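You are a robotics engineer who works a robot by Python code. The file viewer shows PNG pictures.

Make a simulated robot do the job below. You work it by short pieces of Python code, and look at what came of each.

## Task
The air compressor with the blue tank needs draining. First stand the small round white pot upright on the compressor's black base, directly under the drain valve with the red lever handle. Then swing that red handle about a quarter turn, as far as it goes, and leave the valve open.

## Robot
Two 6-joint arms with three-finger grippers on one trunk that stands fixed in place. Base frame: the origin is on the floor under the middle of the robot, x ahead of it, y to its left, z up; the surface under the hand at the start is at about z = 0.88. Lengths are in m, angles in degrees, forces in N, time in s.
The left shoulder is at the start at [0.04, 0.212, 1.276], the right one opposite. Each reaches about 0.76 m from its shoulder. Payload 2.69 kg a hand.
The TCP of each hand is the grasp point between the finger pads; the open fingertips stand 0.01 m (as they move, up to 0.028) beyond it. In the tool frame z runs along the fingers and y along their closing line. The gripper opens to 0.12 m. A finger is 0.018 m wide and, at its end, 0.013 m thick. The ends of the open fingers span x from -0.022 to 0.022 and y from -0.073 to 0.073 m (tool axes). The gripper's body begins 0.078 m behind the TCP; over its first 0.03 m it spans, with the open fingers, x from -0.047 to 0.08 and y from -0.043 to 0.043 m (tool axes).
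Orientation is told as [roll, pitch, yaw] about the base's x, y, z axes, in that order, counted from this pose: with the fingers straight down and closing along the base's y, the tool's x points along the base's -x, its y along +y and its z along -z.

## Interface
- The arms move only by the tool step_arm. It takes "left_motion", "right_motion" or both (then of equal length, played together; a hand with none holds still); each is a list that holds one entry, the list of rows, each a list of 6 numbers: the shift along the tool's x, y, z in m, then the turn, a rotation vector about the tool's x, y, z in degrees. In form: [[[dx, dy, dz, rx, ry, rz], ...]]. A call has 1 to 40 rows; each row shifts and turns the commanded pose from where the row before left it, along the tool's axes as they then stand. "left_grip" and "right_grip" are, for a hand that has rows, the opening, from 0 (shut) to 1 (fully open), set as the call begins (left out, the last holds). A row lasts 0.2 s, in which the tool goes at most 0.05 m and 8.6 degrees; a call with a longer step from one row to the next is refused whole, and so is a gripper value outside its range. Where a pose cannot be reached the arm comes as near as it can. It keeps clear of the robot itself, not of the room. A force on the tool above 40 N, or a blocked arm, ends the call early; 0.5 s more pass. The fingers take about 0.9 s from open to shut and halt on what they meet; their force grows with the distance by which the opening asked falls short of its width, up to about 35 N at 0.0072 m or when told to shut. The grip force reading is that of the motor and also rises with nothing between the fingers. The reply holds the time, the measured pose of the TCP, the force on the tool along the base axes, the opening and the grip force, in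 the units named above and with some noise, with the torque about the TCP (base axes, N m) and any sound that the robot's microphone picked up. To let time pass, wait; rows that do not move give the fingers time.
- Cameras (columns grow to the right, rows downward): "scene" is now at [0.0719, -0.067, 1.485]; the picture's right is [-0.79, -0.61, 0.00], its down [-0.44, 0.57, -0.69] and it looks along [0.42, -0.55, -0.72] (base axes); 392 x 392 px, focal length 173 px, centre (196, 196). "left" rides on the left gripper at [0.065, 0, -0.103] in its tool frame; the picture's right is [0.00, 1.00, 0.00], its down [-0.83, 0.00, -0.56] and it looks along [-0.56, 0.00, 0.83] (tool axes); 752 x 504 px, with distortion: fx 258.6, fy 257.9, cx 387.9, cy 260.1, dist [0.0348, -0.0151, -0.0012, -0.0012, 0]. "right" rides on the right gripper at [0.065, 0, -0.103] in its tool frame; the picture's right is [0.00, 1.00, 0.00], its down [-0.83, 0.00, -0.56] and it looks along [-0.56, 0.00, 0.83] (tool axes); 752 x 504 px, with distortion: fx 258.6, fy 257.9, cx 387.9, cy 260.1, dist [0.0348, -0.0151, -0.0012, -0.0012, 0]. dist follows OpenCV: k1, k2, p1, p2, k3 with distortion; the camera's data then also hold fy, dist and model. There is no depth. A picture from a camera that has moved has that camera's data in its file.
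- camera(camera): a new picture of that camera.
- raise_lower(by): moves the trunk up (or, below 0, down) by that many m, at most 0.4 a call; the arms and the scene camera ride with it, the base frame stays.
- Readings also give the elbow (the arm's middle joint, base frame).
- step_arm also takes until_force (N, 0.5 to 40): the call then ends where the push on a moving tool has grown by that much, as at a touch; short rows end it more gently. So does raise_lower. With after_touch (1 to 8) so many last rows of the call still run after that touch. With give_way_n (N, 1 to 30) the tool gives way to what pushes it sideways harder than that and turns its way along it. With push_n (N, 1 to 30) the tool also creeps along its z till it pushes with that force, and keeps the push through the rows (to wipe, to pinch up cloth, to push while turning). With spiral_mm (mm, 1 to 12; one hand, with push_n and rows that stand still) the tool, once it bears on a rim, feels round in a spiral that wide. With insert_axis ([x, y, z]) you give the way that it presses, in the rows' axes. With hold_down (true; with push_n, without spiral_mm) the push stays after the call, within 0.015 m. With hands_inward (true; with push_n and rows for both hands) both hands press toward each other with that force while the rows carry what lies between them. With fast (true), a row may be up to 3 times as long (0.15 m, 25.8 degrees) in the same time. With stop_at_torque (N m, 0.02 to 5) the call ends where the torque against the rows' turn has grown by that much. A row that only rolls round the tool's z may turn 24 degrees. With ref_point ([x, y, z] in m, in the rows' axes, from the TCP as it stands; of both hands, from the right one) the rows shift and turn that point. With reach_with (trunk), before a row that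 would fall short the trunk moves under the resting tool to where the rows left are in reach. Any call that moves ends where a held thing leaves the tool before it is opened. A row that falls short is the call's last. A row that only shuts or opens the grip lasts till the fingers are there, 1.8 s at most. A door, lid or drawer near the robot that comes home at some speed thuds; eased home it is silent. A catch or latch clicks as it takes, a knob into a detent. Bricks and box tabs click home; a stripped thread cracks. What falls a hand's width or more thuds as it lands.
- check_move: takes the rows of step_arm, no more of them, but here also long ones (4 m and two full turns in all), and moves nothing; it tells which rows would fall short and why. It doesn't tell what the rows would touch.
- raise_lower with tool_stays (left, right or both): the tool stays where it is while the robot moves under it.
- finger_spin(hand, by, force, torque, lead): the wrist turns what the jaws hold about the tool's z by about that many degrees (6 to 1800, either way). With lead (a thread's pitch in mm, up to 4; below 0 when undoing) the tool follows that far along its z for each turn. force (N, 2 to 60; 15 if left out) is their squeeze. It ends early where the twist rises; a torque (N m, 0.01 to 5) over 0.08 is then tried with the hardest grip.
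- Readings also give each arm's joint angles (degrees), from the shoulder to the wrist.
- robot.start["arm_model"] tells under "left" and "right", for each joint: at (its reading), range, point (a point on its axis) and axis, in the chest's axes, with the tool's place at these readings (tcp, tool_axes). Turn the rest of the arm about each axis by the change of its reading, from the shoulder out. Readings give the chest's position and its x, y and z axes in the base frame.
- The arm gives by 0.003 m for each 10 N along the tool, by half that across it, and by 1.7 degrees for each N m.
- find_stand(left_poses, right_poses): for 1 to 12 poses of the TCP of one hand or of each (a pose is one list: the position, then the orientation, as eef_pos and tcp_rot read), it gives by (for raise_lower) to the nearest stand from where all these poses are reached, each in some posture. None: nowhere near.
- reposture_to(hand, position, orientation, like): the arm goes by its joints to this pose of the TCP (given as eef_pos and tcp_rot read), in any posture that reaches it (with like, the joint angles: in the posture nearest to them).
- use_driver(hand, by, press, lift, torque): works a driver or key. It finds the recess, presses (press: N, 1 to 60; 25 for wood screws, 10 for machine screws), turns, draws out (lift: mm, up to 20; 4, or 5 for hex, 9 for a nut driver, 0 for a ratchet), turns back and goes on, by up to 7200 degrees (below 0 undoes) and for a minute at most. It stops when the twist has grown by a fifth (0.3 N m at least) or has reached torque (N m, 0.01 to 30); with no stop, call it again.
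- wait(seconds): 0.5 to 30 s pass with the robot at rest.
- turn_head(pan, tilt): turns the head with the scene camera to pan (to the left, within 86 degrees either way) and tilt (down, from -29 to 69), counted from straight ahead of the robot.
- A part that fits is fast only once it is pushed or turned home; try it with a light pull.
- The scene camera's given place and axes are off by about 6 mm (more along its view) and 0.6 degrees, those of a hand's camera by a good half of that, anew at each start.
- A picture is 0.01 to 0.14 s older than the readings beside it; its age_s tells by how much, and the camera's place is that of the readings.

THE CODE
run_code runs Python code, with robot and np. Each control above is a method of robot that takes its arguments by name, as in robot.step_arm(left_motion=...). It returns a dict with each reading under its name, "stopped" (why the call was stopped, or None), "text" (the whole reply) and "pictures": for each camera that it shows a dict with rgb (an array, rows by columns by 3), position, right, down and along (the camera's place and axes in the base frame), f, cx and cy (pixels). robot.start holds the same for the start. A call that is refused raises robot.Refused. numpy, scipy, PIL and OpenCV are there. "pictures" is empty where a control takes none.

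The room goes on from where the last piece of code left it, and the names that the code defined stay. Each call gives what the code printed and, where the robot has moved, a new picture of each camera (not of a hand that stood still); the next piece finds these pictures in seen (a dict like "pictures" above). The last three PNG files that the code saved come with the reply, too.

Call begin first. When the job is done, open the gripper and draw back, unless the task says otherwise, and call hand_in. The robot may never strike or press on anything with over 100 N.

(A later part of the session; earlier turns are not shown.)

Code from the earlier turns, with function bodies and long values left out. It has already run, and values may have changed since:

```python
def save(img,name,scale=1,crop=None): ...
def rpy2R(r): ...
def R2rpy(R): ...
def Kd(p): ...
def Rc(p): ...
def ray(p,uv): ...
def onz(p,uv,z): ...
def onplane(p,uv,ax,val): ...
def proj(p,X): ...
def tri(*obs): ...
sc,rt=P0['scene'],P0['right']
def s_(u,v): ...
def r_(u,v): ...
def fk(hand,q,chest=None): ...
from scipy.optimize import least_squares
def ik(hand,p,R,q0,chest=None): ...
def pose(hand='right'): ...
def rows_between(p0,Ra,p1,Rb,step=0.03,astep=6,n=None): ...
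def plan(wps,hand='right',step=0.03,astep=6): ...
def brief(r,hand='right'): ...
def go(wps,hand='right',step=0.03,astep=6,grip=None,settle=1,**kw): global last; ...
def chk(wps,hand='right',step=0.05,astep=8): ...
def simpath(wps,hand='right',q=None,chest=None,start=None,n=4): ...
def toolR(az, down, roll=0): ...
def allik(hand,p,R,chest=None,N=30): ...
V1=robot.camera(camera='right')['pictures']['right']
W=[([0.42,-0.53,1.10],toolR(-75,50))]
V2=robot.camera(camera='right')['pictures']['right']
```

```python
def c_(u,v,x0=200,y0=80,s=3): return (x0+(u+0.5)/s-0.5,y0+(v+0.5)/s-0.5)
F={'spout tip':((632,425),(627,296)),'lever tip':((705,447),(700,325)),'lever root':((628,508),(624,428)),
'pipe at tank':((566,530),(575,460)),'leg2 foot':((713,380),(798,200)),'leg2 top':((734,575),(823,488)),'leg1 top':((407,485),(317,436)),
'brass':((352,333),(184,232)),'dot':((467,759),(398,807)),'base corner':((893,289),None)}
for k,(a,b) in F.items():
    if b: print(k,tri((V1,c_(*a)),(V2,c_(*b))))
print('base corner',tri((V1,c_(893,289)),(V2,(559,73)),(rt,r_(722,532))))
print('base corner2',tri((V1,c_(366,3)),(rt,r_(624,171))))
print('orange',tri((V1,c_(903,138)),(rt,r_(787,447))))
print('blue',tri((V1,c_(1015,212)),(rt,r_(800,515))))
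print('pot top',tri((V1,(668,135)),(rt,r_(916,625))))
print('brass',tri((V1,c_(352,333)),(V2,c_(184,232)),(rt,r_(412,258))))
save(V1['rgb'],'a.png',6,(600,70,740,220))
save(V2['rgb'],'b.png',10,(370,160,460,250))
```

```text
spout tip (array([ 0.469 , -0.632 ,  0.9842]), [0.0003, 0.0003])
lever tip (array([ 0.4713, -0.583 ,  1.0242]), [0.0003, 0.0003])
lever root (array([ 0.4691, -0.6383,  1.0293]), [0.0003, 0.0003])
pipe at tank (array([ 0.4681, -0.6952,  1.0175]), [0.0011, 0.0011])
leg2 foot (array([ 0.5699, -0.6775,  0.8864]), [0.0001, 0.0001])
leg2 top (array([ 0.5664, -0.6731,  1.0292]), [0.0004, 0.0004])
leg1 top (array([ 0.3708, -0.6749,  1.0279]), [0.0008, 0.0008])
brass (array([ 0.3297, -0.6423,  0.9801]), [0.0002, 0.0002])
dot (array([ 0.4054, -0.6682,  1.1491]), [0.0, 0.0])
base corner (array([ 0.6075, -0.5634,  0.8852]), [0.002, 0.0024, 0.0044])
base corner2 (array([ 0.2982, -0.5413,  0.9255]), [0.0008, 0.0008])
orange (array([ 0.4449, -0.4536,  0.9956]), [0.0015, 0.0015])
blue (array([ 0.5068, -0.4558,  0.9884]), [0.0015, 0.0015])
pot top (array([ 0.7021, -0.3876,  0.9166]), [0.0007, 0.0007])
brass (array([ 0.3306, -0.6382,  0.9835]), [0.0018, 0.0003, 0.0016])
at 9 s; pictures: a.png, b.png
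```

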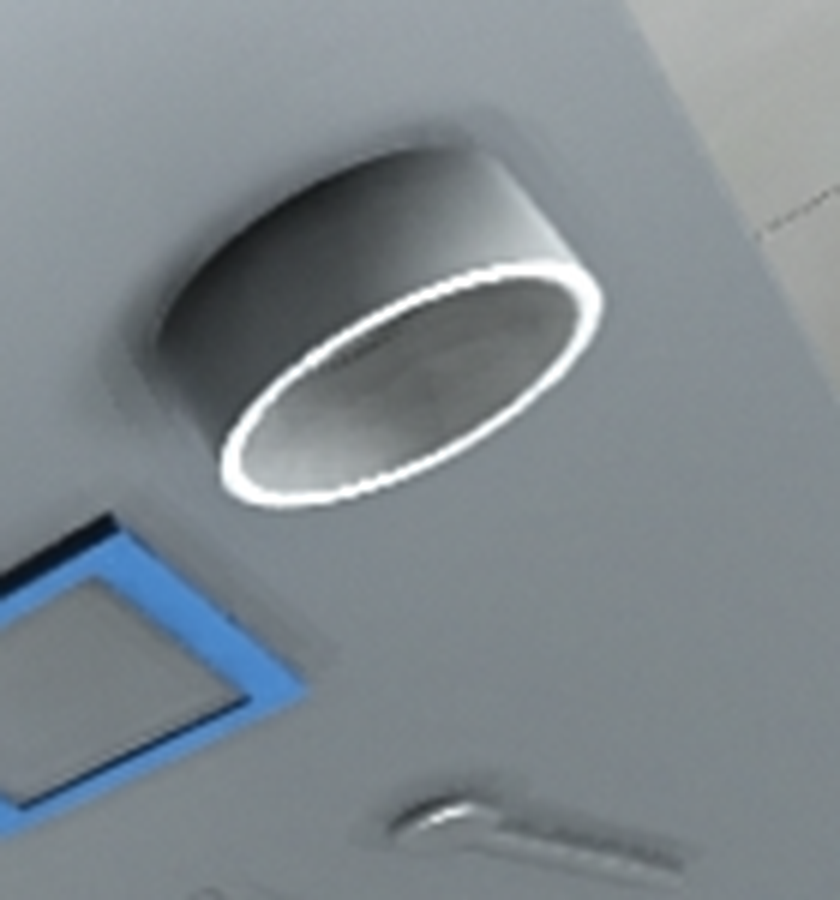

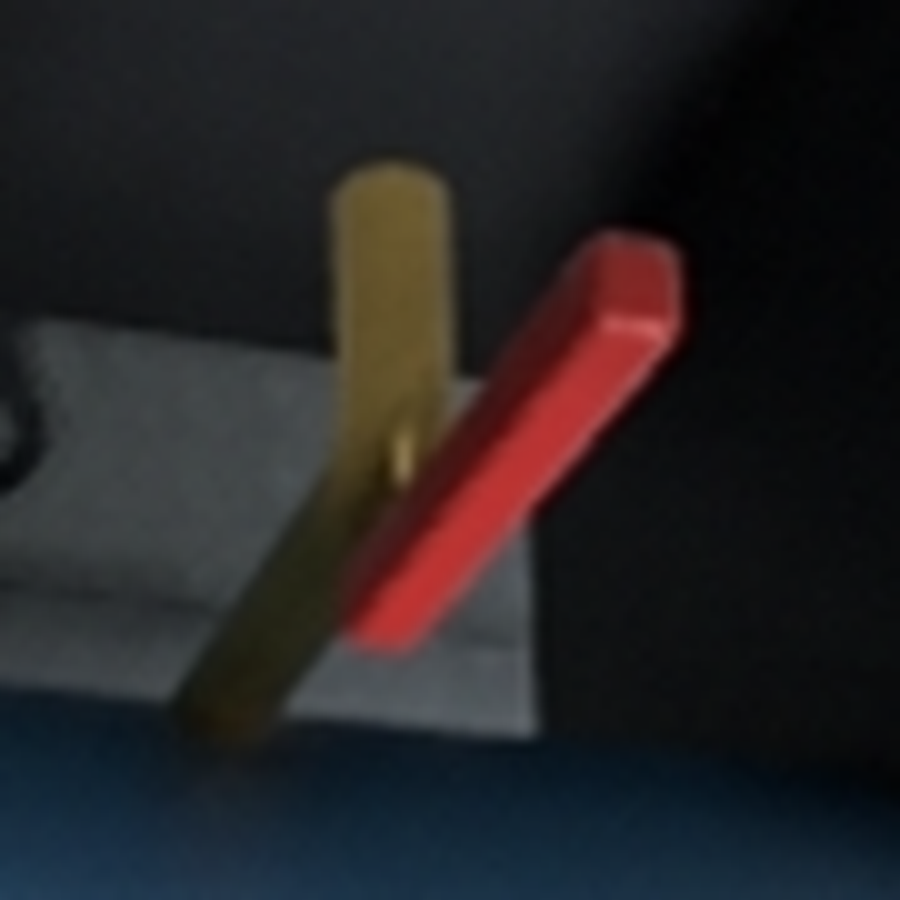

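```python
def fitcircle(P):
    A=np.c_[2*P[:,0],2*P[:,1],np.ones(len(P))];s=np.linalg.lstsq(A,(P[:,:2]**2).sum(1),rcond=None)[0]
    r=np.sqrt(s[2]+s[0]**2+s[1]**2);return s[:2],r,np.std(np.linalg.norm(P[:,:2]-s[:2],axis=1))
rim=[(220,468),(240,497),(290,508),(400,485),(500,432),(580,360),(603,305),(585,270),(530,260),(430,285),(330,342),(250,412)]
for z in (0.912,0.917,0.922):
    print(z,fitcircle(np.array([onz(V1,c_(u,v,600,70,6),z) for u,v in rim])))
bot=[(158,345),(180,290),(250,220),(340,165),(410,146),(470,148)]
print(fitcircle(np.array([onz(V1,c_(u,v,600,70,6),0.88) for u,v in bot])))
qa=np.array([-1.3,114.9,0,127.5,78.8,-78.7,102.4])
for p,R in [([0.58,-0.34,1.12],toolR(-25,45)),([0.55,-0.36,1.15],toolR(-30,40))]:
    sol=allik('right',p,R,N=16)
    qb=[s for s in sol if abs(s[4])<100][0]
    for t in np.linspace(0,1,9):
        pp,RR,pts=fk('right',qa+(qb-qa)*t);print(np.round(pp,3),np.round(RR[:,2],2),'elb',np.round(pts[3],3),'wr',np.round(pts[5],3))
```

```text
0.912 (array([ 0.7091, -0.389 ]), np.float64(0.03113556063471406), np.float64(0.0006292555908398892))
0.917 (array([ 0.7018, -0.3887]), np.float64(0.03061139294725698), np.float64(0.0006186620623745713))
0.922 (array([ 0.6945, -0.3884]), np.float64(0.030087225259801335), np.float64(0.0006080685339092683))
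(array([ 0.6966, -0.3886]), np.float64(0.02814067503330265), np.float64(0.00029556029679150305))
   [  48.   12.    0.   94.   -6. -100.   16.] elb [ 0.27  -0.272  1.104] wr [ 0.439 -0.274  1.276]
[ 0.33  -0.462  1.151] [ 0.25 -0.43 -0.87] elb [ 0.069 -0.478  1.398] wr [ 0.275 -0.366  1.342]
[ 0.365 -0.484  1.154] [ 0.4  -0.41 -0.82] elb [ 0.061 -0.499  1.339] wr [ 0.277 -0.393  1.335]
[ 0.396 -0.501  1.152] [ 0.51 -0.4  -0.76] elb [ 0.067 -0.505  1.277] wr [ 0.285 -0.413  1.32 ]
[ 0.426 -0.511  1.145] [ 0.58 -0.4  -0.71] elb [ 0.086 -0.497  1.217] wr [ 0.299 -0.423  1.302]
[ 0.456 -0.509  1.133] [ 0.62 -0.4  -0.68] elb [ 0.116 -0.474  1.166] wr [ 0.32  -0.421  1.282]
[ 0.488 -0.492  1.12 ] [ 0.64 -0.39 -0.66] elb [ 0.155 -0.438  1.127] wr [ 0.348 -0.406  1.267]
[ 0.522 -0.458  1.111] [ 0.64 -0.37 -0.67] elb [ 0.197 -0.391  1.103] wr [ 0.38  -0.376  1.258]
[ 0.554 -0.406  1.11 ] [ 0.64 -0.34 -0.69] elb [ 0.237 -0.335  1.096] wr [ 0.412 -0.331  1.261]
[ 0.58 -0.34  1.12] [ 0.64 -0.3  -0.71] elb [ 0.27  -0.272  1.104] wr [ 0.439 -0.274  1.276]
   [  46.   14.    0.  105.   -9. -105.   18.] elb [ 0.262 -0.284  1.098] wr [ 0.404 -0.276  1.292]
[ 0.33  -0.462  1.151] [ 0.25 -0.43 -0.87] elb [ 0.069 -0.478  1.398] wr [ 0.275 -0.366  1.342]
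[ 0.362 -0.48   1.153] [ 0.39 -0.42 -0.82] elb [ 0.062 -0.499  1.34 ] wr [ 0.275 -0.388  1.333]
[ 0.391 -0.494  1.152] [ 0.5  -0.41 -0.76] elb [ 0.066 -0.505  1.279] wr [ 0.28  -0.403  1.319]
[ 0.42  -0.501  1.149] [ 0.58 -0.42 -0.7 ] elb [ 0.084 -0.498  1.221] wr [ 0.291 -0.409  1.303]
[ 0.447 -0.498  1.144] [ 0.63 -0.43 -0.65] elb [ 0.112 -0.477  1.17 ] wr [ 0.309 -0.404  1.287]
[ 0.475 -0.484  1.139] [ 0.65 -0.43 -0.62] elb [ 0.149 -0.443  1.129] wr [ 0.331 -0.388  1.276]
[ 0.503 -0.456  1.136] [ 0.66 -0.43 -0.61] elb [ 0.189 -0.398  1.103] wr [ 0.357 -0.361  1.271]
[ 0.529 -0.414  1.139] [ 0.66 -0.41 -0.62] elb [ 0.228 -0.344  1.093] wr [ 0.383 -0.323  1.276]
[ 0.55 -0.36  1.15] [ 0.66 -0.38 -0.64] elb [ 0.262 -0.284  1.098] wr [ 0.404 -0.276  1.292]
at 9 s; pictures: none, as the robot has not moved
```

```python
go([([0.32,-0.44,1.18],toolR(-55,60))],settle=2)
R=toolR(-25,45);p=[0.58,-0.34,1.14]
q,e=ik('right',np.array(p),R,[48,12,0,94,-6,-100,16]);print(q,e)
last=robot.reposture_to(hand='right',position=p,orientation=[float(x) for x in R2rpy(R)],like=[float(x) for x in q]);brief(last)
```

```text
t 11.2 stop None pos [0.3203, -0.4398, 1.1817] rot [-0.3, -30.2, -55.1] F [0.3, -0.1, 0.6] T [-0.01, -0.01, 0.0] w 0.12 gf 0.0 q [5.1, 119.5, 0.0, 131.4, 85.3, -78.2, 99.1] elbow [0.0564, -0.4651, 1.4203] chest [-0.0006, -0.0005, 1.2765]
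   > right joints allow a turn about the tool's z of: [70.0, -270.0]
[  50.6791   11.7657    0.       94.2323   -5.8873 -102.3252   15.2574] 8.631805317068481e-10
t 14.2 stop None pos [0.5813, -0.339, 1.1385] rot [-0.1, -44.9, -24.8] F [-0.1, -0.8, -0.8] T [0.0, 0.04, 0.02] w 0.12 gf 0.2 q [50.5, 11.7, 0.0, 94.4, -6.0, -102.4, 15.2] elbow [0.2767, -0.2721, 1.1164] chest [-0.0, -0.0007, 1.2766]
at 14 s; pictures: scene, right
```

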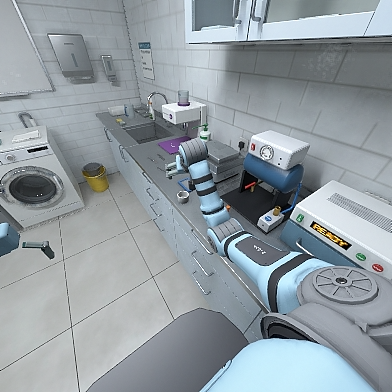

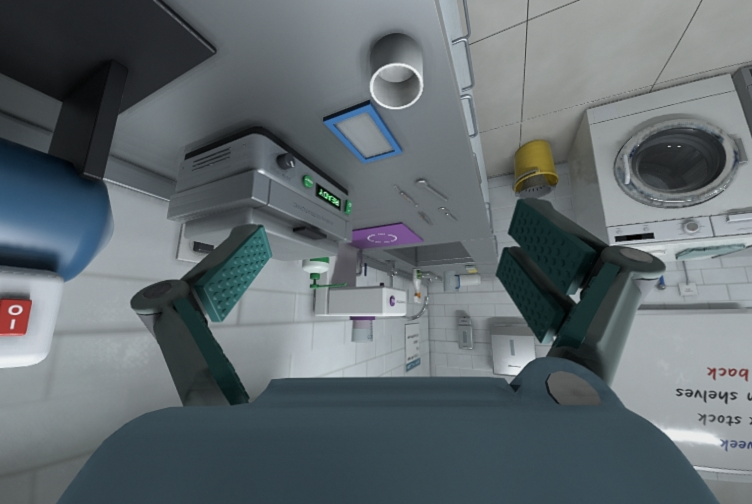

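```python
V3=seen['right']
save(V3['rgb'],'a.png',9,(350,20,450,120))
D=37
def back(az): return -np.array([np.cos(np.radians(az)),np.sin(np.radians(az)),0])
pot=np.array([0.700,-0.388,0.915]); sp=np.array([0.469,-0.632,0.922])
for dz in (-0.08,-0.14):
    print('dz',dz)
    W=[(pot+back(-30)*0.07+[0,0,0.05],toolR(-30,D)),(pot+back(-30)*0.012,toolR(-30,D)),(pot+back(-30)*0.03+[0,0,0.14],toolR(-30,D)),(sp+back(-60)*0.10+[0,0,0.14],toolR(-60,D)),(sp+back(-60)*0.10+[0,0,0.01],toolR(-60,D)),(sp+back(-60)*0.012,toolR(-60,D))]
    simpath(W,chest=[0,0,1.2756+dz],start=(pose()[0]+[0,0,dz],pose()[1]),n=1)
print('left')
simpath([([0.55,0.0,1.10],toolR(-70,40))],hand='left',n=4)
```

```text
dz -0.08
[ 0.639 -0.353  0.965] [ 45.   8.   0.  73. -17. -70.  26.] e 0.0000 elb [ 0.264 -0.252  1.009] wr [ 0.487 -0.265  1.098]
[ 0.69  -0.382  0.915] [ 58.   9.   0.  34. -21. -44.  33.] e 0.0000 elb [ 0.3   -0.259  1.066] wr [ 0.537 -0.294  1.048]
[ 0.674 -0.373  1.055] [ 61.  10.   0.  61. -15. -73.  21.] e 0.0000 elb [ 0.307 -0.261  1.082] wr [ 0.522 -0.285  1.188]
[ 0.419 -0.545  1.062] [  27.   53.    0.  113.   10. -108.   55.] e 0.0000 elb [ 0.144 -0.447  1.053] wr [ 0.331 -0.393  1.195]
[ 0.419 -0.545  0.932] [ 10.  45.   0. 106.  -1. -89.  63.] e 0.0000 elb [ 0.102 -0.421  0.998] wr [ 0.331 -0.393  1.065]
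[ 0.463 -0.622  0.922] [ 22.  45.   0.  80.   1. -71.  54.] e 0.0000 elb [ 0.143 -0.419  1.014] wr [ 0.375 -0.469  1.055]
dz -0.14
[ 0.639 -0.353  0.965] [ 51.   8.   0.  77. -16. -79.  22.] e 0.0000 elb [ 0.282 -0.254  0.973] wr [ 0.487 -0.265  1.098]
[ 0.69  -0.382  0.915] [ 59.  10.   0.  46. -17. -57.  27.] e 0.0000 elb [ 0.302 -0.262  1.011] wr [ 0.537 -0.294  1.048]
[ 0.674 -0.373  1.055] [ 69.  10.   0.  60. -15. -79.  19.] e 0.0000 elb [ 0.32  -0.261  1.059] wr [ 0.522 -0.285  1.188]
[ 0.419 -0.545  1.062] [  39.   53.    0.  112.   10. -115.   46.] e 0.0032 elb [ 0.173 -0.445  1.016] wr [ 0.329 -0.395  1.192]
[ 0.419 -0.545  0.932] [ 16.  51.   0. 111.   6. -98.  61.] e 0.0000 elb [ 0.117 -0.439  0.965] wr [ 0.331 -0.393  1.065]
[ 0.463 -0.622  0.922] [ 27.  49.   0.  85.   5. -80.  51.] e 0.0000 elb [ 0.15  -0.434  0.977] wr [ 0.375 -0.469  1.055]
left
[0.551 0.159 1.061] [  61.   -2.    0.   65.    8. -115.  -10.] e 0.0061 elb [0.309 0.199 1.158] wr [0.52  0.194 1.273]
[0.551 0.106 1.074] [  55.   -5.    0.   77.   18. -113.  -20.] e 0.0000 elb [0.295 0.188 1.132] wr [0.49  0.182 1.272]
[0.55  0.053 1.087] [  52.   -6.    0.   80.   29. -107.  -32.] e 0.0000 elb [0.287 0.18  1.12 ] wr [0.483 0.172 1.259]
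[0.55 0.   1.1 ] [ 52.  -8.   0.  75.  40. -99. -48.] e 0.0000 elb [0.285 0.171 1.12 ] wr [0.492 0.159 1.242]
at 14 s; pictures: a.png
```

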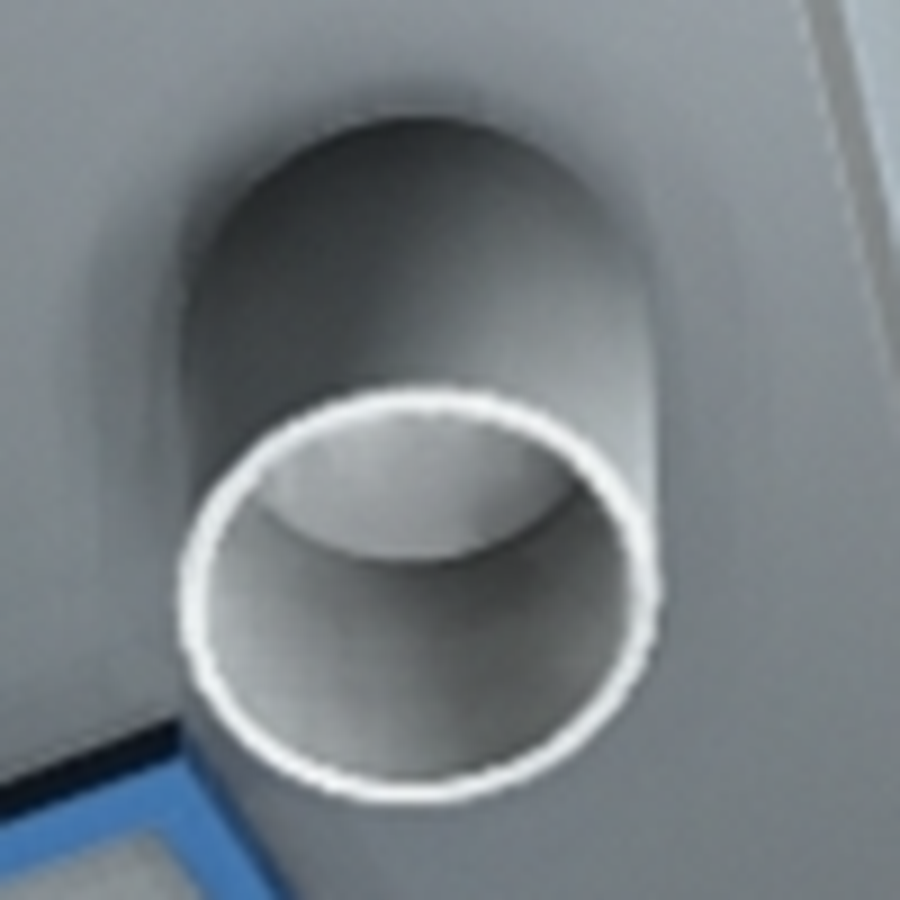

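```python
rim3=[(178,600),(200,510),(260,432),(340,393),(420,384),(500,395),(590,445),(645,520),(662,590),(640,680),(570,760),(490,795),(410,805),(320,790),(240,740),(195,670)]
bot3=[(190,290),(230,205),(320,138),(420,117),(520,138),(610,210),(648,290)]
obs=[(V1,[c_(u,v,600,70,6) for u,v in rim],0),(V1,[c_(u,v,600,70,6) for u,v in bot],1),(V3,[c_(u,v,350,20,9) for u,v in rim3],0),(V3,[c_(u,v,350,20,9) for u,v in bot3],1)]
def res(x):
    o=[]
    for p,uvs,k in obs:
        for uv in uvs:
            X=onz(p,uv,x[2+k]);o.append(np.hypot(X[0]-x[0],X[1]-x[1])-x[4])
    return np.array(o)
s=least_squares(res,[0.7,-0.388,0.917,0.88,0.03]);print(s.x,np.std(s.fun))
last=robot.raise_lower(by=-0.08);brief(last)
W=[([0.55,0.10,1.0],toolR(-35,60)),([0.57,-0.01,0.97],toolR(-80,40))]
simpath(W,hand='left',n=3);chk(W,'left')
```

```text
[ 0.7098 -0.3904  0.9119  0.8728  0.031 ] 0.0011796444949903721
t 15.8 stop None pos [0.5803, -0.3412, 1.0607] rot [0.0, -44.9, -25.0] F [-0.2, -0.6, -0.1] T [-0.02, 0.01, 0.01] w 0.12 gf 0.1 q [50.5, 11.8, 0.0, 94.4, -5.8, -102.2, 15.3] elbow [0.2779, -0.2712, 1.0375] chest [-0.0002, 0.0004, 1.1979]
[0.551 0.175 0.979] [  61.   -3.    0.   63.    2. -115.   -8.] e 0.0068 elb [0.309 0.197 1.081] wr [0.522 0.19  1.194]
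[0.551 0.137 0.99 ] [  54.   -6.    0.   79.    5. -115.  -16.] e 0.0015 elb [0.293 0.182 1.051] wr [0.485 0.174 1.196]
[0.55 0.1  1.  ] [  50.   -9.    0.   88.    9. -111.  -24.] e 0.0000 elb [0.279 0.169 1.032] wr [0.46  0.163 1.191]
[0.557 0.063 0.99 ] [  49.   -7.    0.   82.   22. -104.  -34.] e 0.0000 elb [0.279 0.175 1.03 ] wr [0.476 0.167 1.167]
[0.563 0.027 0.98 ] [ 52.  -7.   0.  69.  34. -97. -48.] e 0.0000 elb [0.286 0.179 1.04 ] wr [0.504 0.166 1.14 ]
[ 0.57 -0.01  0.97] [ 59.  -7.   0.  46.  44. -89. -69.] e 0.0000 elb [0.304 0.178 1.074] wr [0.541 0.156 1.112]
left hand would fall short: row 1, 2 (row 1: joint 5 at its end (1 is at the shoulder); short by 0.014 m and 5.0 degrees; another posture of the arm reaches the last pose; with reach_with the robot looks for a place from which the rows are in reach)
at 16 s; pictures: scene, right, left
```

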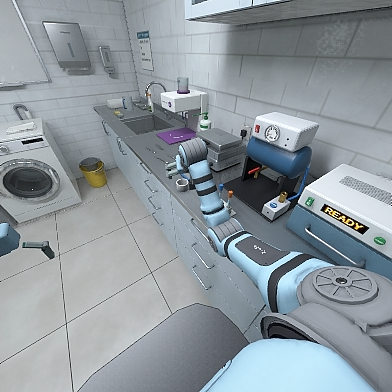

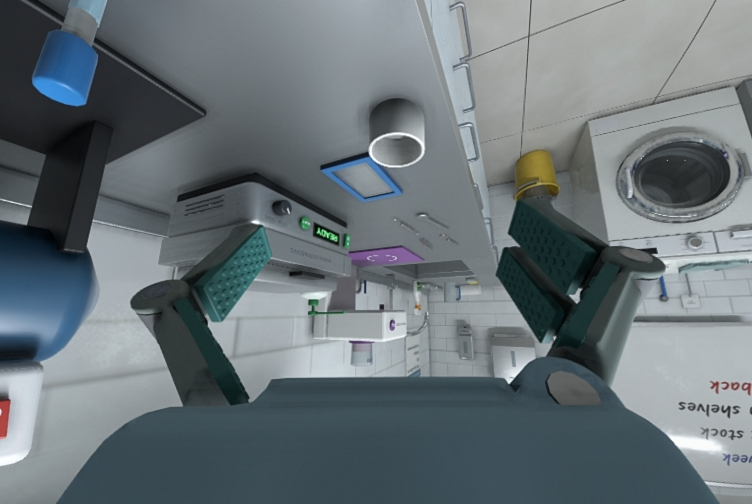

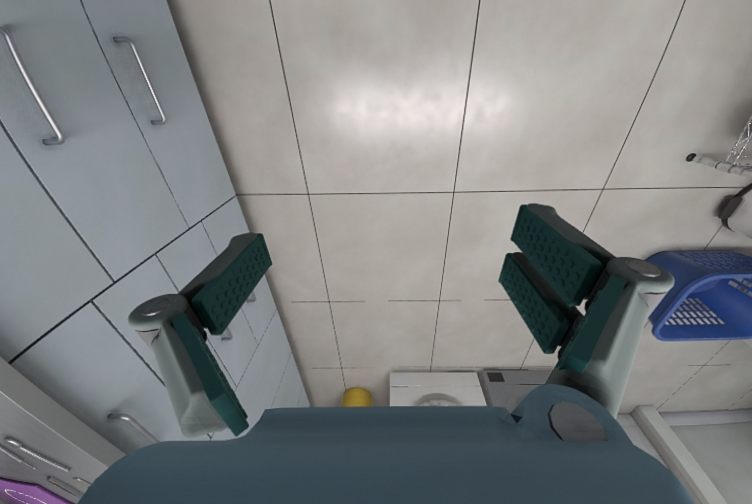

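```python
V4=seen['right']
W=[([0.58,0.15,0.95],toolR(-20,60)),([0.59,-0.01,0.93],toolR(-80,40))]
c=chk(W,'left')
if 'every row' in c['text']:
    go(W,'left',settle=3)
    L1=robot.camera(camera='left')['pictures']['left']
    save(L1['rgb'][::-1,::-1],'a.png',3.5,(220,120,520,360))
```

```text
every row is in reach
t 19.6 stop None pos [0.5914, -0.0058, 0.9294] rot [-0.3, -50.0, -78.3] F [-0.4, -0.2, 0.5] T [0.02, 0.04, -0.01] w 0.1201 gf 0.0 q [71.9, -5.6, 0.0, 10.5, 48.5, -72.3, -84.6] elbow [0.3251, 0.1812, 1.1318] chest [0.0014, -0.0009, 1.1934]
   > left hand out of reach, approached as far as the arm can: row 17 (row 17: the arm is stretched; short by 0.004 m and 1.0 degrees)
   > left joints allow a turn about the tool's z of: [90.0, -260.0]
at 20 s; pictures: scene, left, a.png
```

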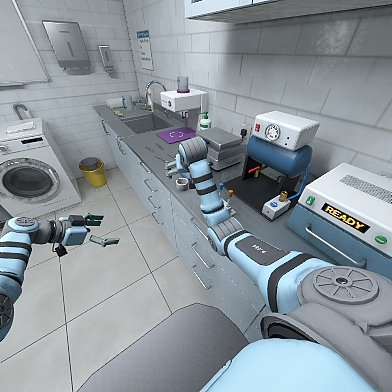

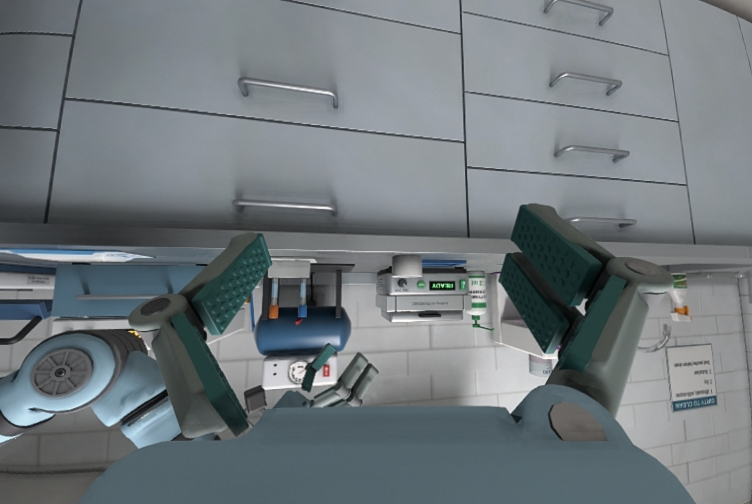

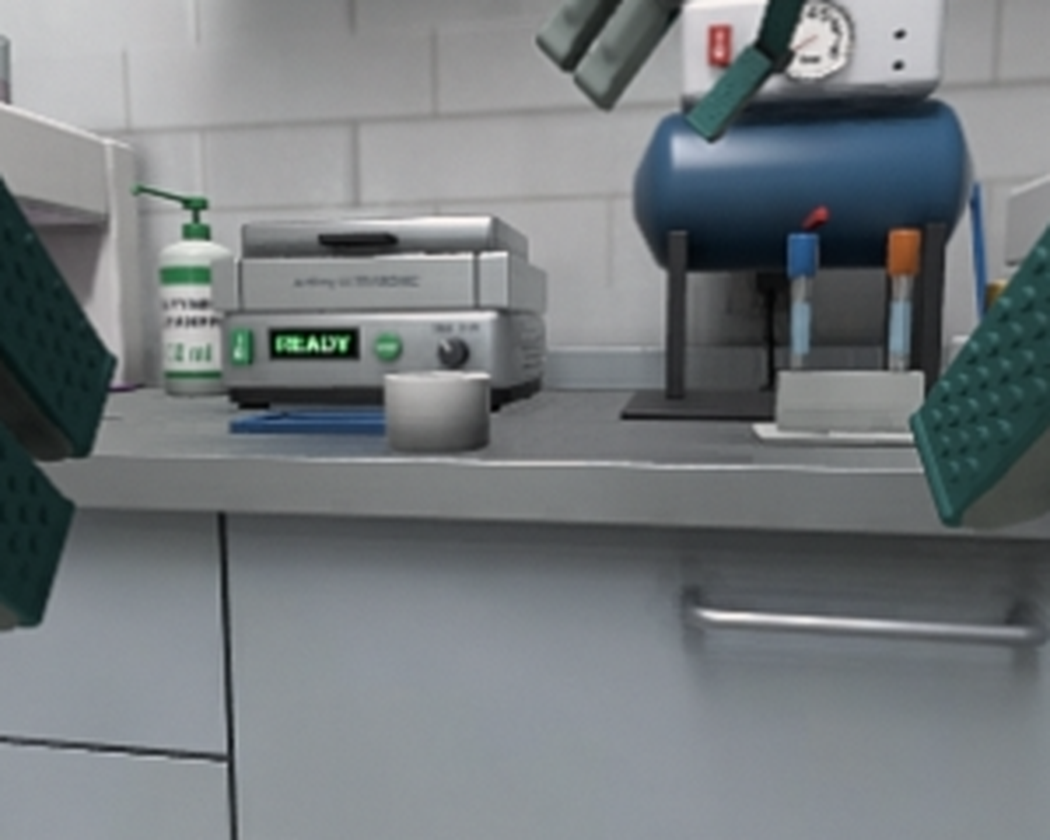

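```python
def f_(u,v,x0,y0,s): 
    a,b=c_(u,v,x0,y0,s); return (751-a,503-b)
l=lambda u,v:f_(u,v,220,120,3.5)
print('pot top',tri((L1,l(438,374)),(V4,(397,149)),(V3,c_(420,595,350,20,9)),(V1,(668,134))))
print('pot front bottom',onplane(L1,l(438,451),1,-0.36),'top',onplane(L1,l(438,377),1,-0.36))
print('L/R',onplane(L1,l(386,400),1,-0.389),onplane(L1,l(490,400),1,-0.389))
print('edge',onplane(L1,l(438,462),1,-0.332))
print('base corner',tri((L1,l(622,414)),(V1,c_(893,289)),(V2,(559,73)),(V3,(216,51)),(V4,(207,112))))
print('lever tip',tri((L1,l(821,214)),(V1,c_(705,447)),(V2,c_(700,325))))
print('orange top',tri((L1,l(905,230)),(V1,c_(903,138)),(rt,r_(787,447))))
print('blue top',tri((L1,l(803,234)),(V1,c_(1015,212)),(rt,r_(800,515)),(V4,(60,89))))
go([([0.565,-0.005,0.95],toolR(-80,40))],'left',settle=3)
save(V4['rgb'],'a.png',9,(350,85,450,185))
```

```text
pot top (array([ 0.701 , -0.3869,  0.9191]), [0.0028, 0.0007, 0.0004, 0.0024])
pot front bottom [ 0.6956 -0.36    0.8809] top [ 0.6953 -0.36    0.9211]
L/R [ 0.7344 -0.389   0.9059] [ 0.6729 -0.389   0.9069]
edge [ 0.688  -0.332   0.8791]
base corner (array([ 0.6101, -0.5657,  0.8824]), [0.0018, 0.0016, 0.0025, 0.0016, 0.0019])
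lever tip (array([ 0.4713, -0.5814,  1.0264]), [0.0029, 0.0014, 0.0016])
orange top (array([ 0.4429, -0.4521,  1.0009]), [0.003, 0.0025, 0.0016])
blue top (array([ 0.4988, -0.452 ,  0.9993]), [0.0029, 0.0029, 0.0013, 0.0009])
t 20.7 stop None pos [0.5656, -0.0057, 0.9512] rot [0.0, -49.5, -79.8] F [0.1, 0.7, -0.7] T [0.03, -0.02, -0.01] w 0.1201 gf 0.1 q [56.5, -6.4, 0.0, 48.9, 43.8, -89.4, -68.9] elbow [0.3005, 0.1799, 1.0584] chest [-0.0003, 0.0002, 1.1953]
   > left joints allow a turn about the tool's z of: [100.0, -240.0]
at 21 s; pictures: scene, left, a.png
```

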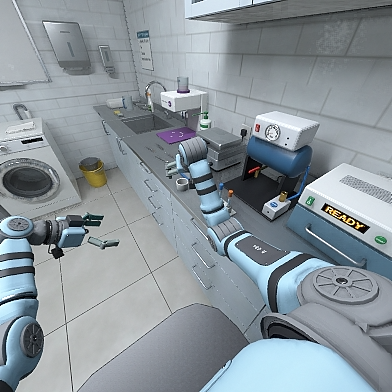

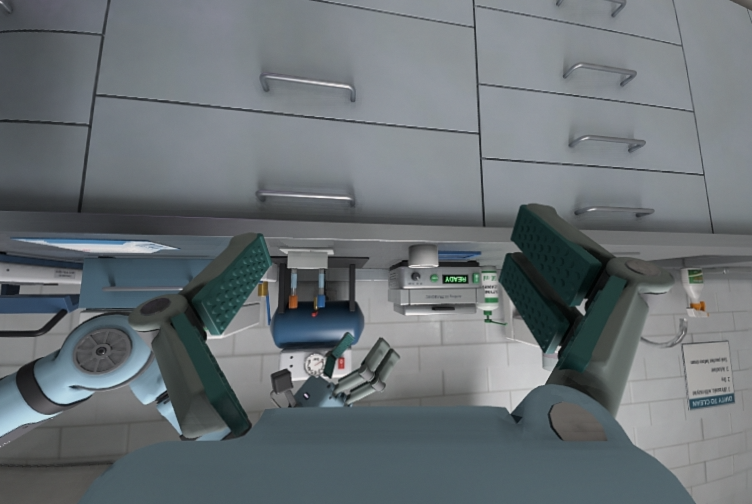

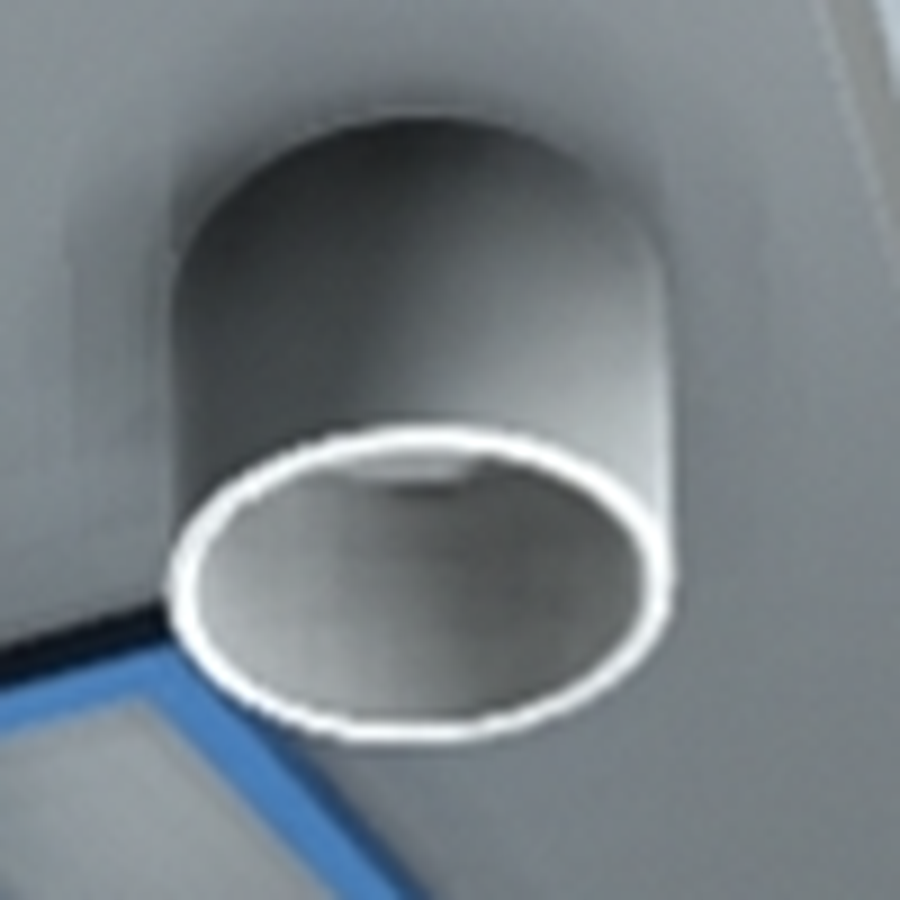

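```python
pot=np.array([0.702,-0.388,0.0])
go([(pot+back(-30)*0.065+[0,0,0.96],toolR(-30,D))],step=0.02,grip=0.72,settle=3)
V5=robot.camera(camera='right')['pictures']['right']
L2=robot.camera(camera='left')['pictures']['left']
save(L2['rgb'][::-1,::-1],'a.png',5,(280,140,500,300))
```

```text
t 22.6 stop None pos [0.6446, -0.3563, 0.9601] rot [-0.2, -53.1, -30.1] F [0.2, 0.0, 0.0] T [-0.02, -0.01, -0.01] w 0.0861 gf 0.0 q [45.4, 8.1, 0.0, 71.0, -16.8, -68.5, 26.0] elbow [0.2656, -0.2534, 1.0131] chest [-0.0006, 0.0003, 1.1953]
   > right joints allow a turn about the tool's z of: [140.0, -190.0]
at 23 s; pictures: scene, right, a.png
```

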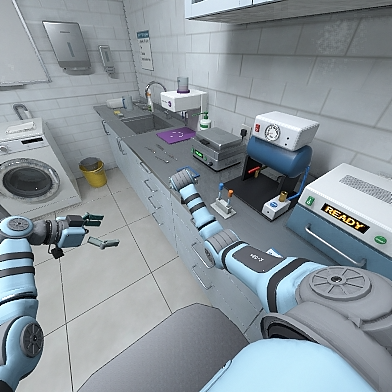

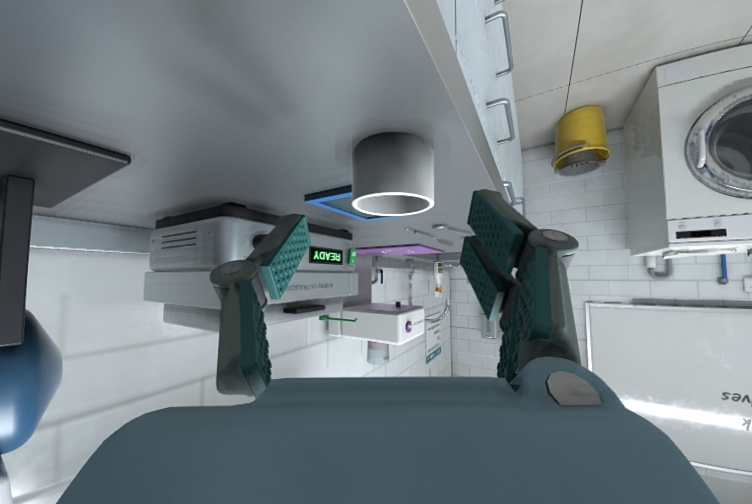

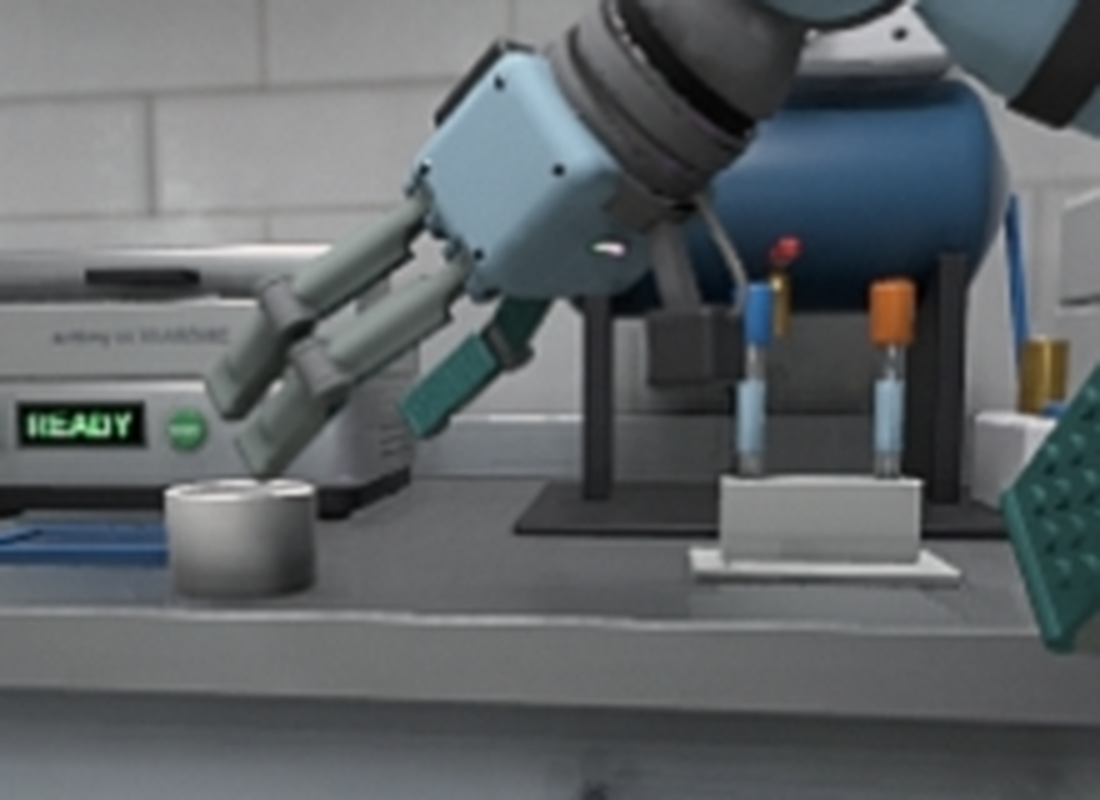

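```python
l=lambda u,v:f_(u,v,280,140,5)
p,R=pose()
def intool(cam,uv,ty):
    o,v=ray(cam,uv);o=R.T@(o-p);v=R.T@v;X=o+v*(ty-o[1])/v[1];return X,p+R@X
for n,uv,ty in [('low tip',(262,478),0.047),('low tip2',(238,445),0.05),('up tip',(207,382),0.05),('front top',(415,165),0.035),('back top',(505,52),0.035),('dark top',(500,40),0.0),('dark front',(435,118),0.0),('front bot',(478,295),0.035),('cam bot',(650,385),0.02),('cam back',(738,375),0.02),('wrist top',(612,0),0),('knuckle',(278,278),0.055)]:
    print(n,*intool(L2,l(*uv),ty))
print('pot rim c',tri((V5,(393,202.5)),(V4,(397,149.5)),(V3,c_(420,595,350,20,9))))
print('pot rim c',tri((V5,(393,202.5)),(L2,l(241,488))))
print(onz(V5,(393,191),0.919),onz(V5,(393,215.5),0.919),onz(V5,(393,131),0.879))
save(V5['rgb'],'a.png',8,(335,115,455,235))
```

```text
low tip [0.0189 0.047  0.025 ] [ 0.6757 -0.3201  0.9299]
low tip2 [0.0045 0.05   0.0251] [ 0.6848 -0.3219  0.9413]
up tip [-0.0224  0.05    0.0246] [ 0.6984 -0.3298  0.9632]
front top [-0.0265  0.035  -0.0844] [ 0.6177 -0.2999  1.0319]
back top [-0.0287  0.035  -0.1298] [ 0.5875 -0.2822  1.0609]
dark top [-0.0567  0.     -0.1159] [ 0.5941 -0.3265  1.0751]
dark front [-0.0562  0.     -0.0809] [ 0.6179 -0.3405  1.0536]
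front bot [ 0.0219  0.035  -0.0797] [ 0.5959 -0.2873  0.9904]
cam bot [ 0.075   0.02   -0.1047] [ 0.5434 -0.2741  0.9629]
cam back [ 0.0893  0.02   -0.1287] [ 0.5195 -0.2601  0.9659]
wrist top [-0.0351  0.     -0.153 ] [ 0.5573 -0.3051  1.0801]
knuckle [-0.0244  0.055  -0.0301] [ 0.6643 -0.304   0.9975]
pot rim c (array([ 0.7006, -0.3865,  0.9194]), [0.0001, 0.0004, 0.0005])
pot rim c (array([ 0.7052, -0.3888,  0.9188]), [0.0008, 0.0008])
[ 0.679  -0.3745  0.919 ] [ 0.7384 -0.4073  0.919 ] [ 0.6812 -0.3759  0.879 ]
at 23 s; pictures: a.png
```

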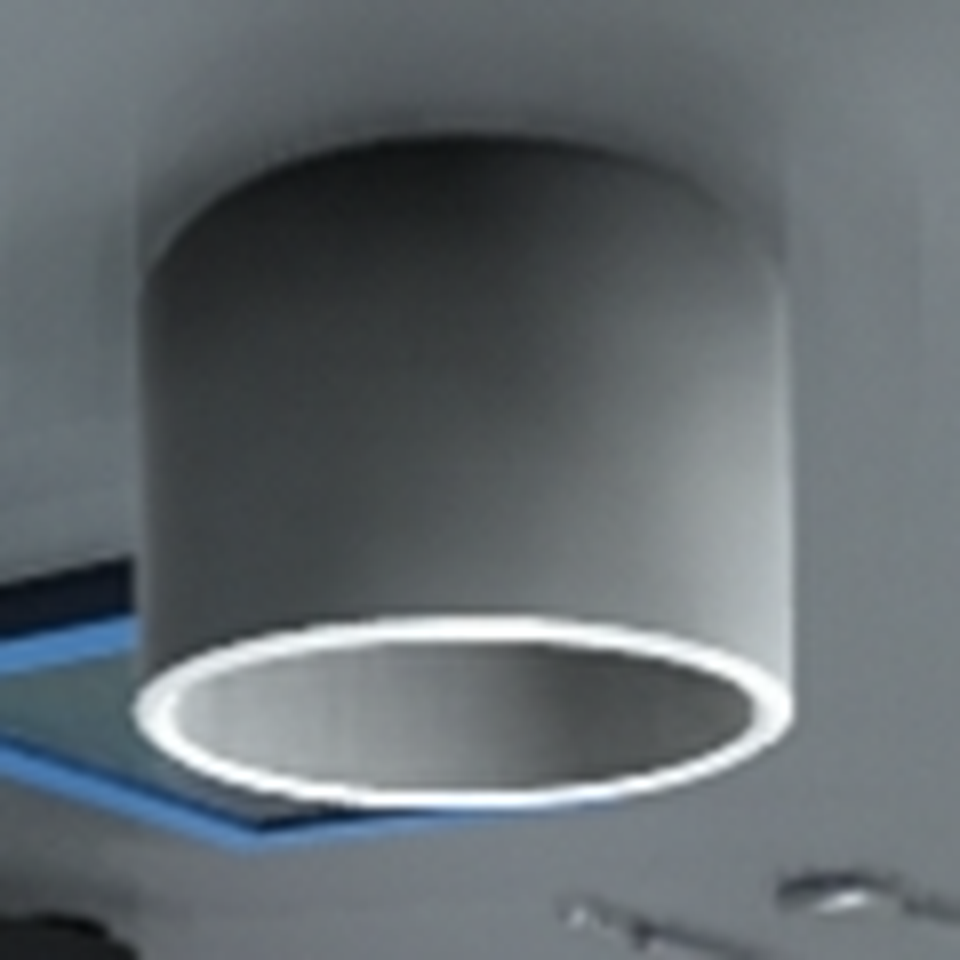

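```python
D=33
o,v=ray(V5,(392.7,175)); t=(0.706-o[0])/v[0]; pot=np.r_[(o+v*t)[:2],0]; print(pot)
G=pot+back(-30)*0.012+[0,0,0.918]
go([(G+back(-30)*0.02+[0,0,0.02],toolR(-30,D))],step=0.015,settle=2)
go([(G,toolR(-30,D))],step=0.005,settle=3,until_force=4)
V6=robot.camera(camera='right')['pictures']['right']
L3=robot.camera(camera='left')['pictures']['left']
save(L3['rgb'][::-1,::-1],'a.png',7,(290,170,440,280))
```

```text
[ 0.706  -0.3898  0.    ]
t 23.8 stop None pos [0.6789, -0.3735, 0.9378] rot [0.2, -57.0, -29.8] F [-0.4, -0.3, 0.2] T [0.01, 0.0, 0.02] w 0.0861 gf 0.0 q [50.0, 8.8, 0.0, 52.8, -20.1, -51.5, 30.7] elbow [0.2772, -0.2549, 1.0314] chest [-0.0005, 0.0002, 1.1953]
   > right joints allow a turn about the tool's z of: [140.0, -200.0]
t 25.8 stop None pos [0.6958, -0.3832, 0.9175] rot [0.3, -57.0, -30.3] F [0.1, 0.5, -0.7] T [0.05, 0.01, -0.02] w 0.0861 gf 0.0 q [56.9, 8.9, 0.0, 34.1, -25.0, -40.3, 36.6] elbow [0.298, -0.2602, 1.0587] chest [-0.0004, 0.0002, 1.1953]
   > right joints allow a turn about the tool's z of: [130.0, -210.0]
at 26 s; pictures: scene, right, a.png
```

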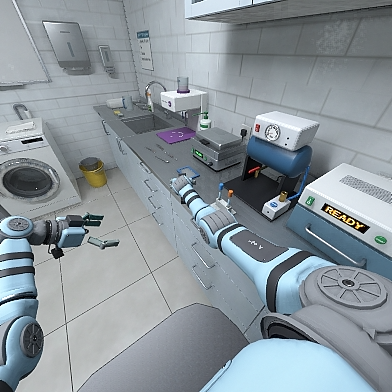

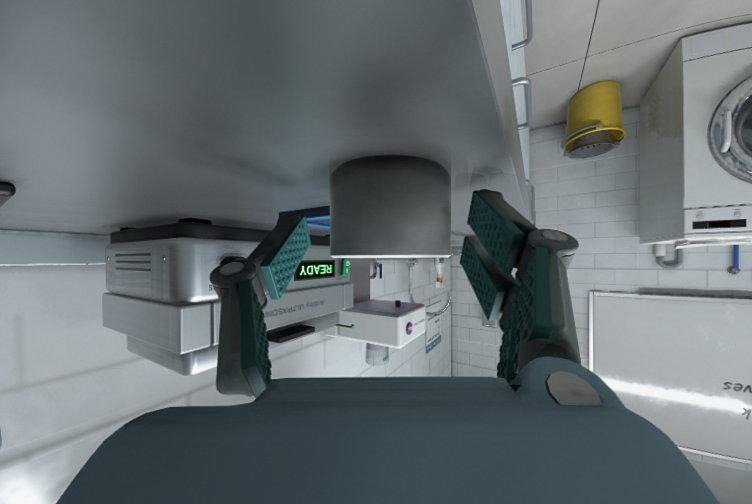

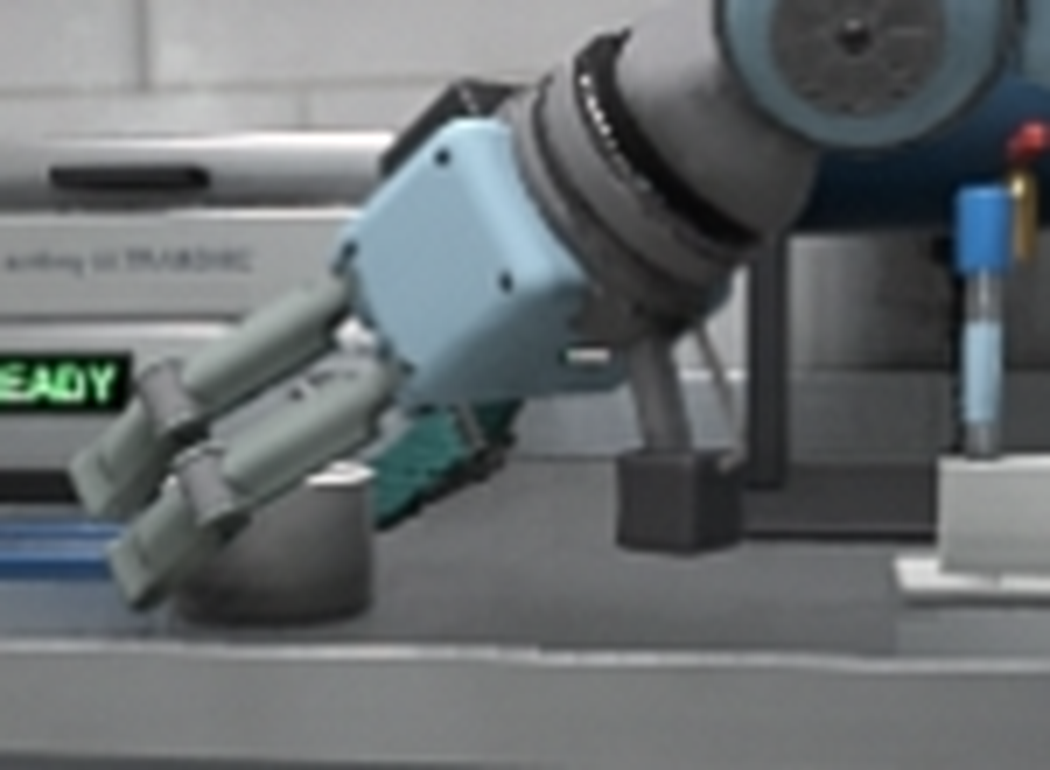

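```python
def grip(g,n=4,hand='right'):
    global last
    last=robot.step_arm(**{hand+'_motion':[[[0]*6]*n],hand+'_grip':g});brief(last,hand)
grip(0.56,3)
grip(0.455,5)
V7=robot.camera(camera='right')['pictures']['right']
L4=robot.camera(camera='left')['pictures']['left']
save(L4['rgb'][::-1,::-1],'a.png',7,(290,170,440,280))
save(V7['rgb'][::-1,::-1],'b.png',3.5,(220,150,520,380))
```

```text
t 27.2 stop None pos [0.6957, -0.3829, 0.9176] rot [0.3, -57.0, -30.3] F [0.3, 1.1, -0.5] T [-0.02, -0.03, -0.04] w 0.0672 gf 0.1 q [56.8, 8.9, 0.0, 34.3, -24.9, -40.4, 36.5] elbow [0.3002, -0.2566, 1.0605] chest [-0.0004, 0.0002, 1.1953]
   > right joints allow a turn about the tool's z of: [130.0, -210.0]
t 28.6 stop None pos [0.6954, -0.3825, 0.9169] rot [0.4, -57.0, -30.4] F [0.8, 0.1, 1.2] T [-0.02, -0.03, -0.01] w 0.0587 gf 16.6 q [56.7, 8.9, 0.0, 34.5, -24.9, -40.5, 36.6] elbow [0.2952, -0.2567, 1.0572] chest [-0.0005, 0.0002, 1.1953]
   > right joints allow a turn about the tool's z of: [130.0, -210.0]
at 29 s; pictures: scene, right, a.png, b.png
```

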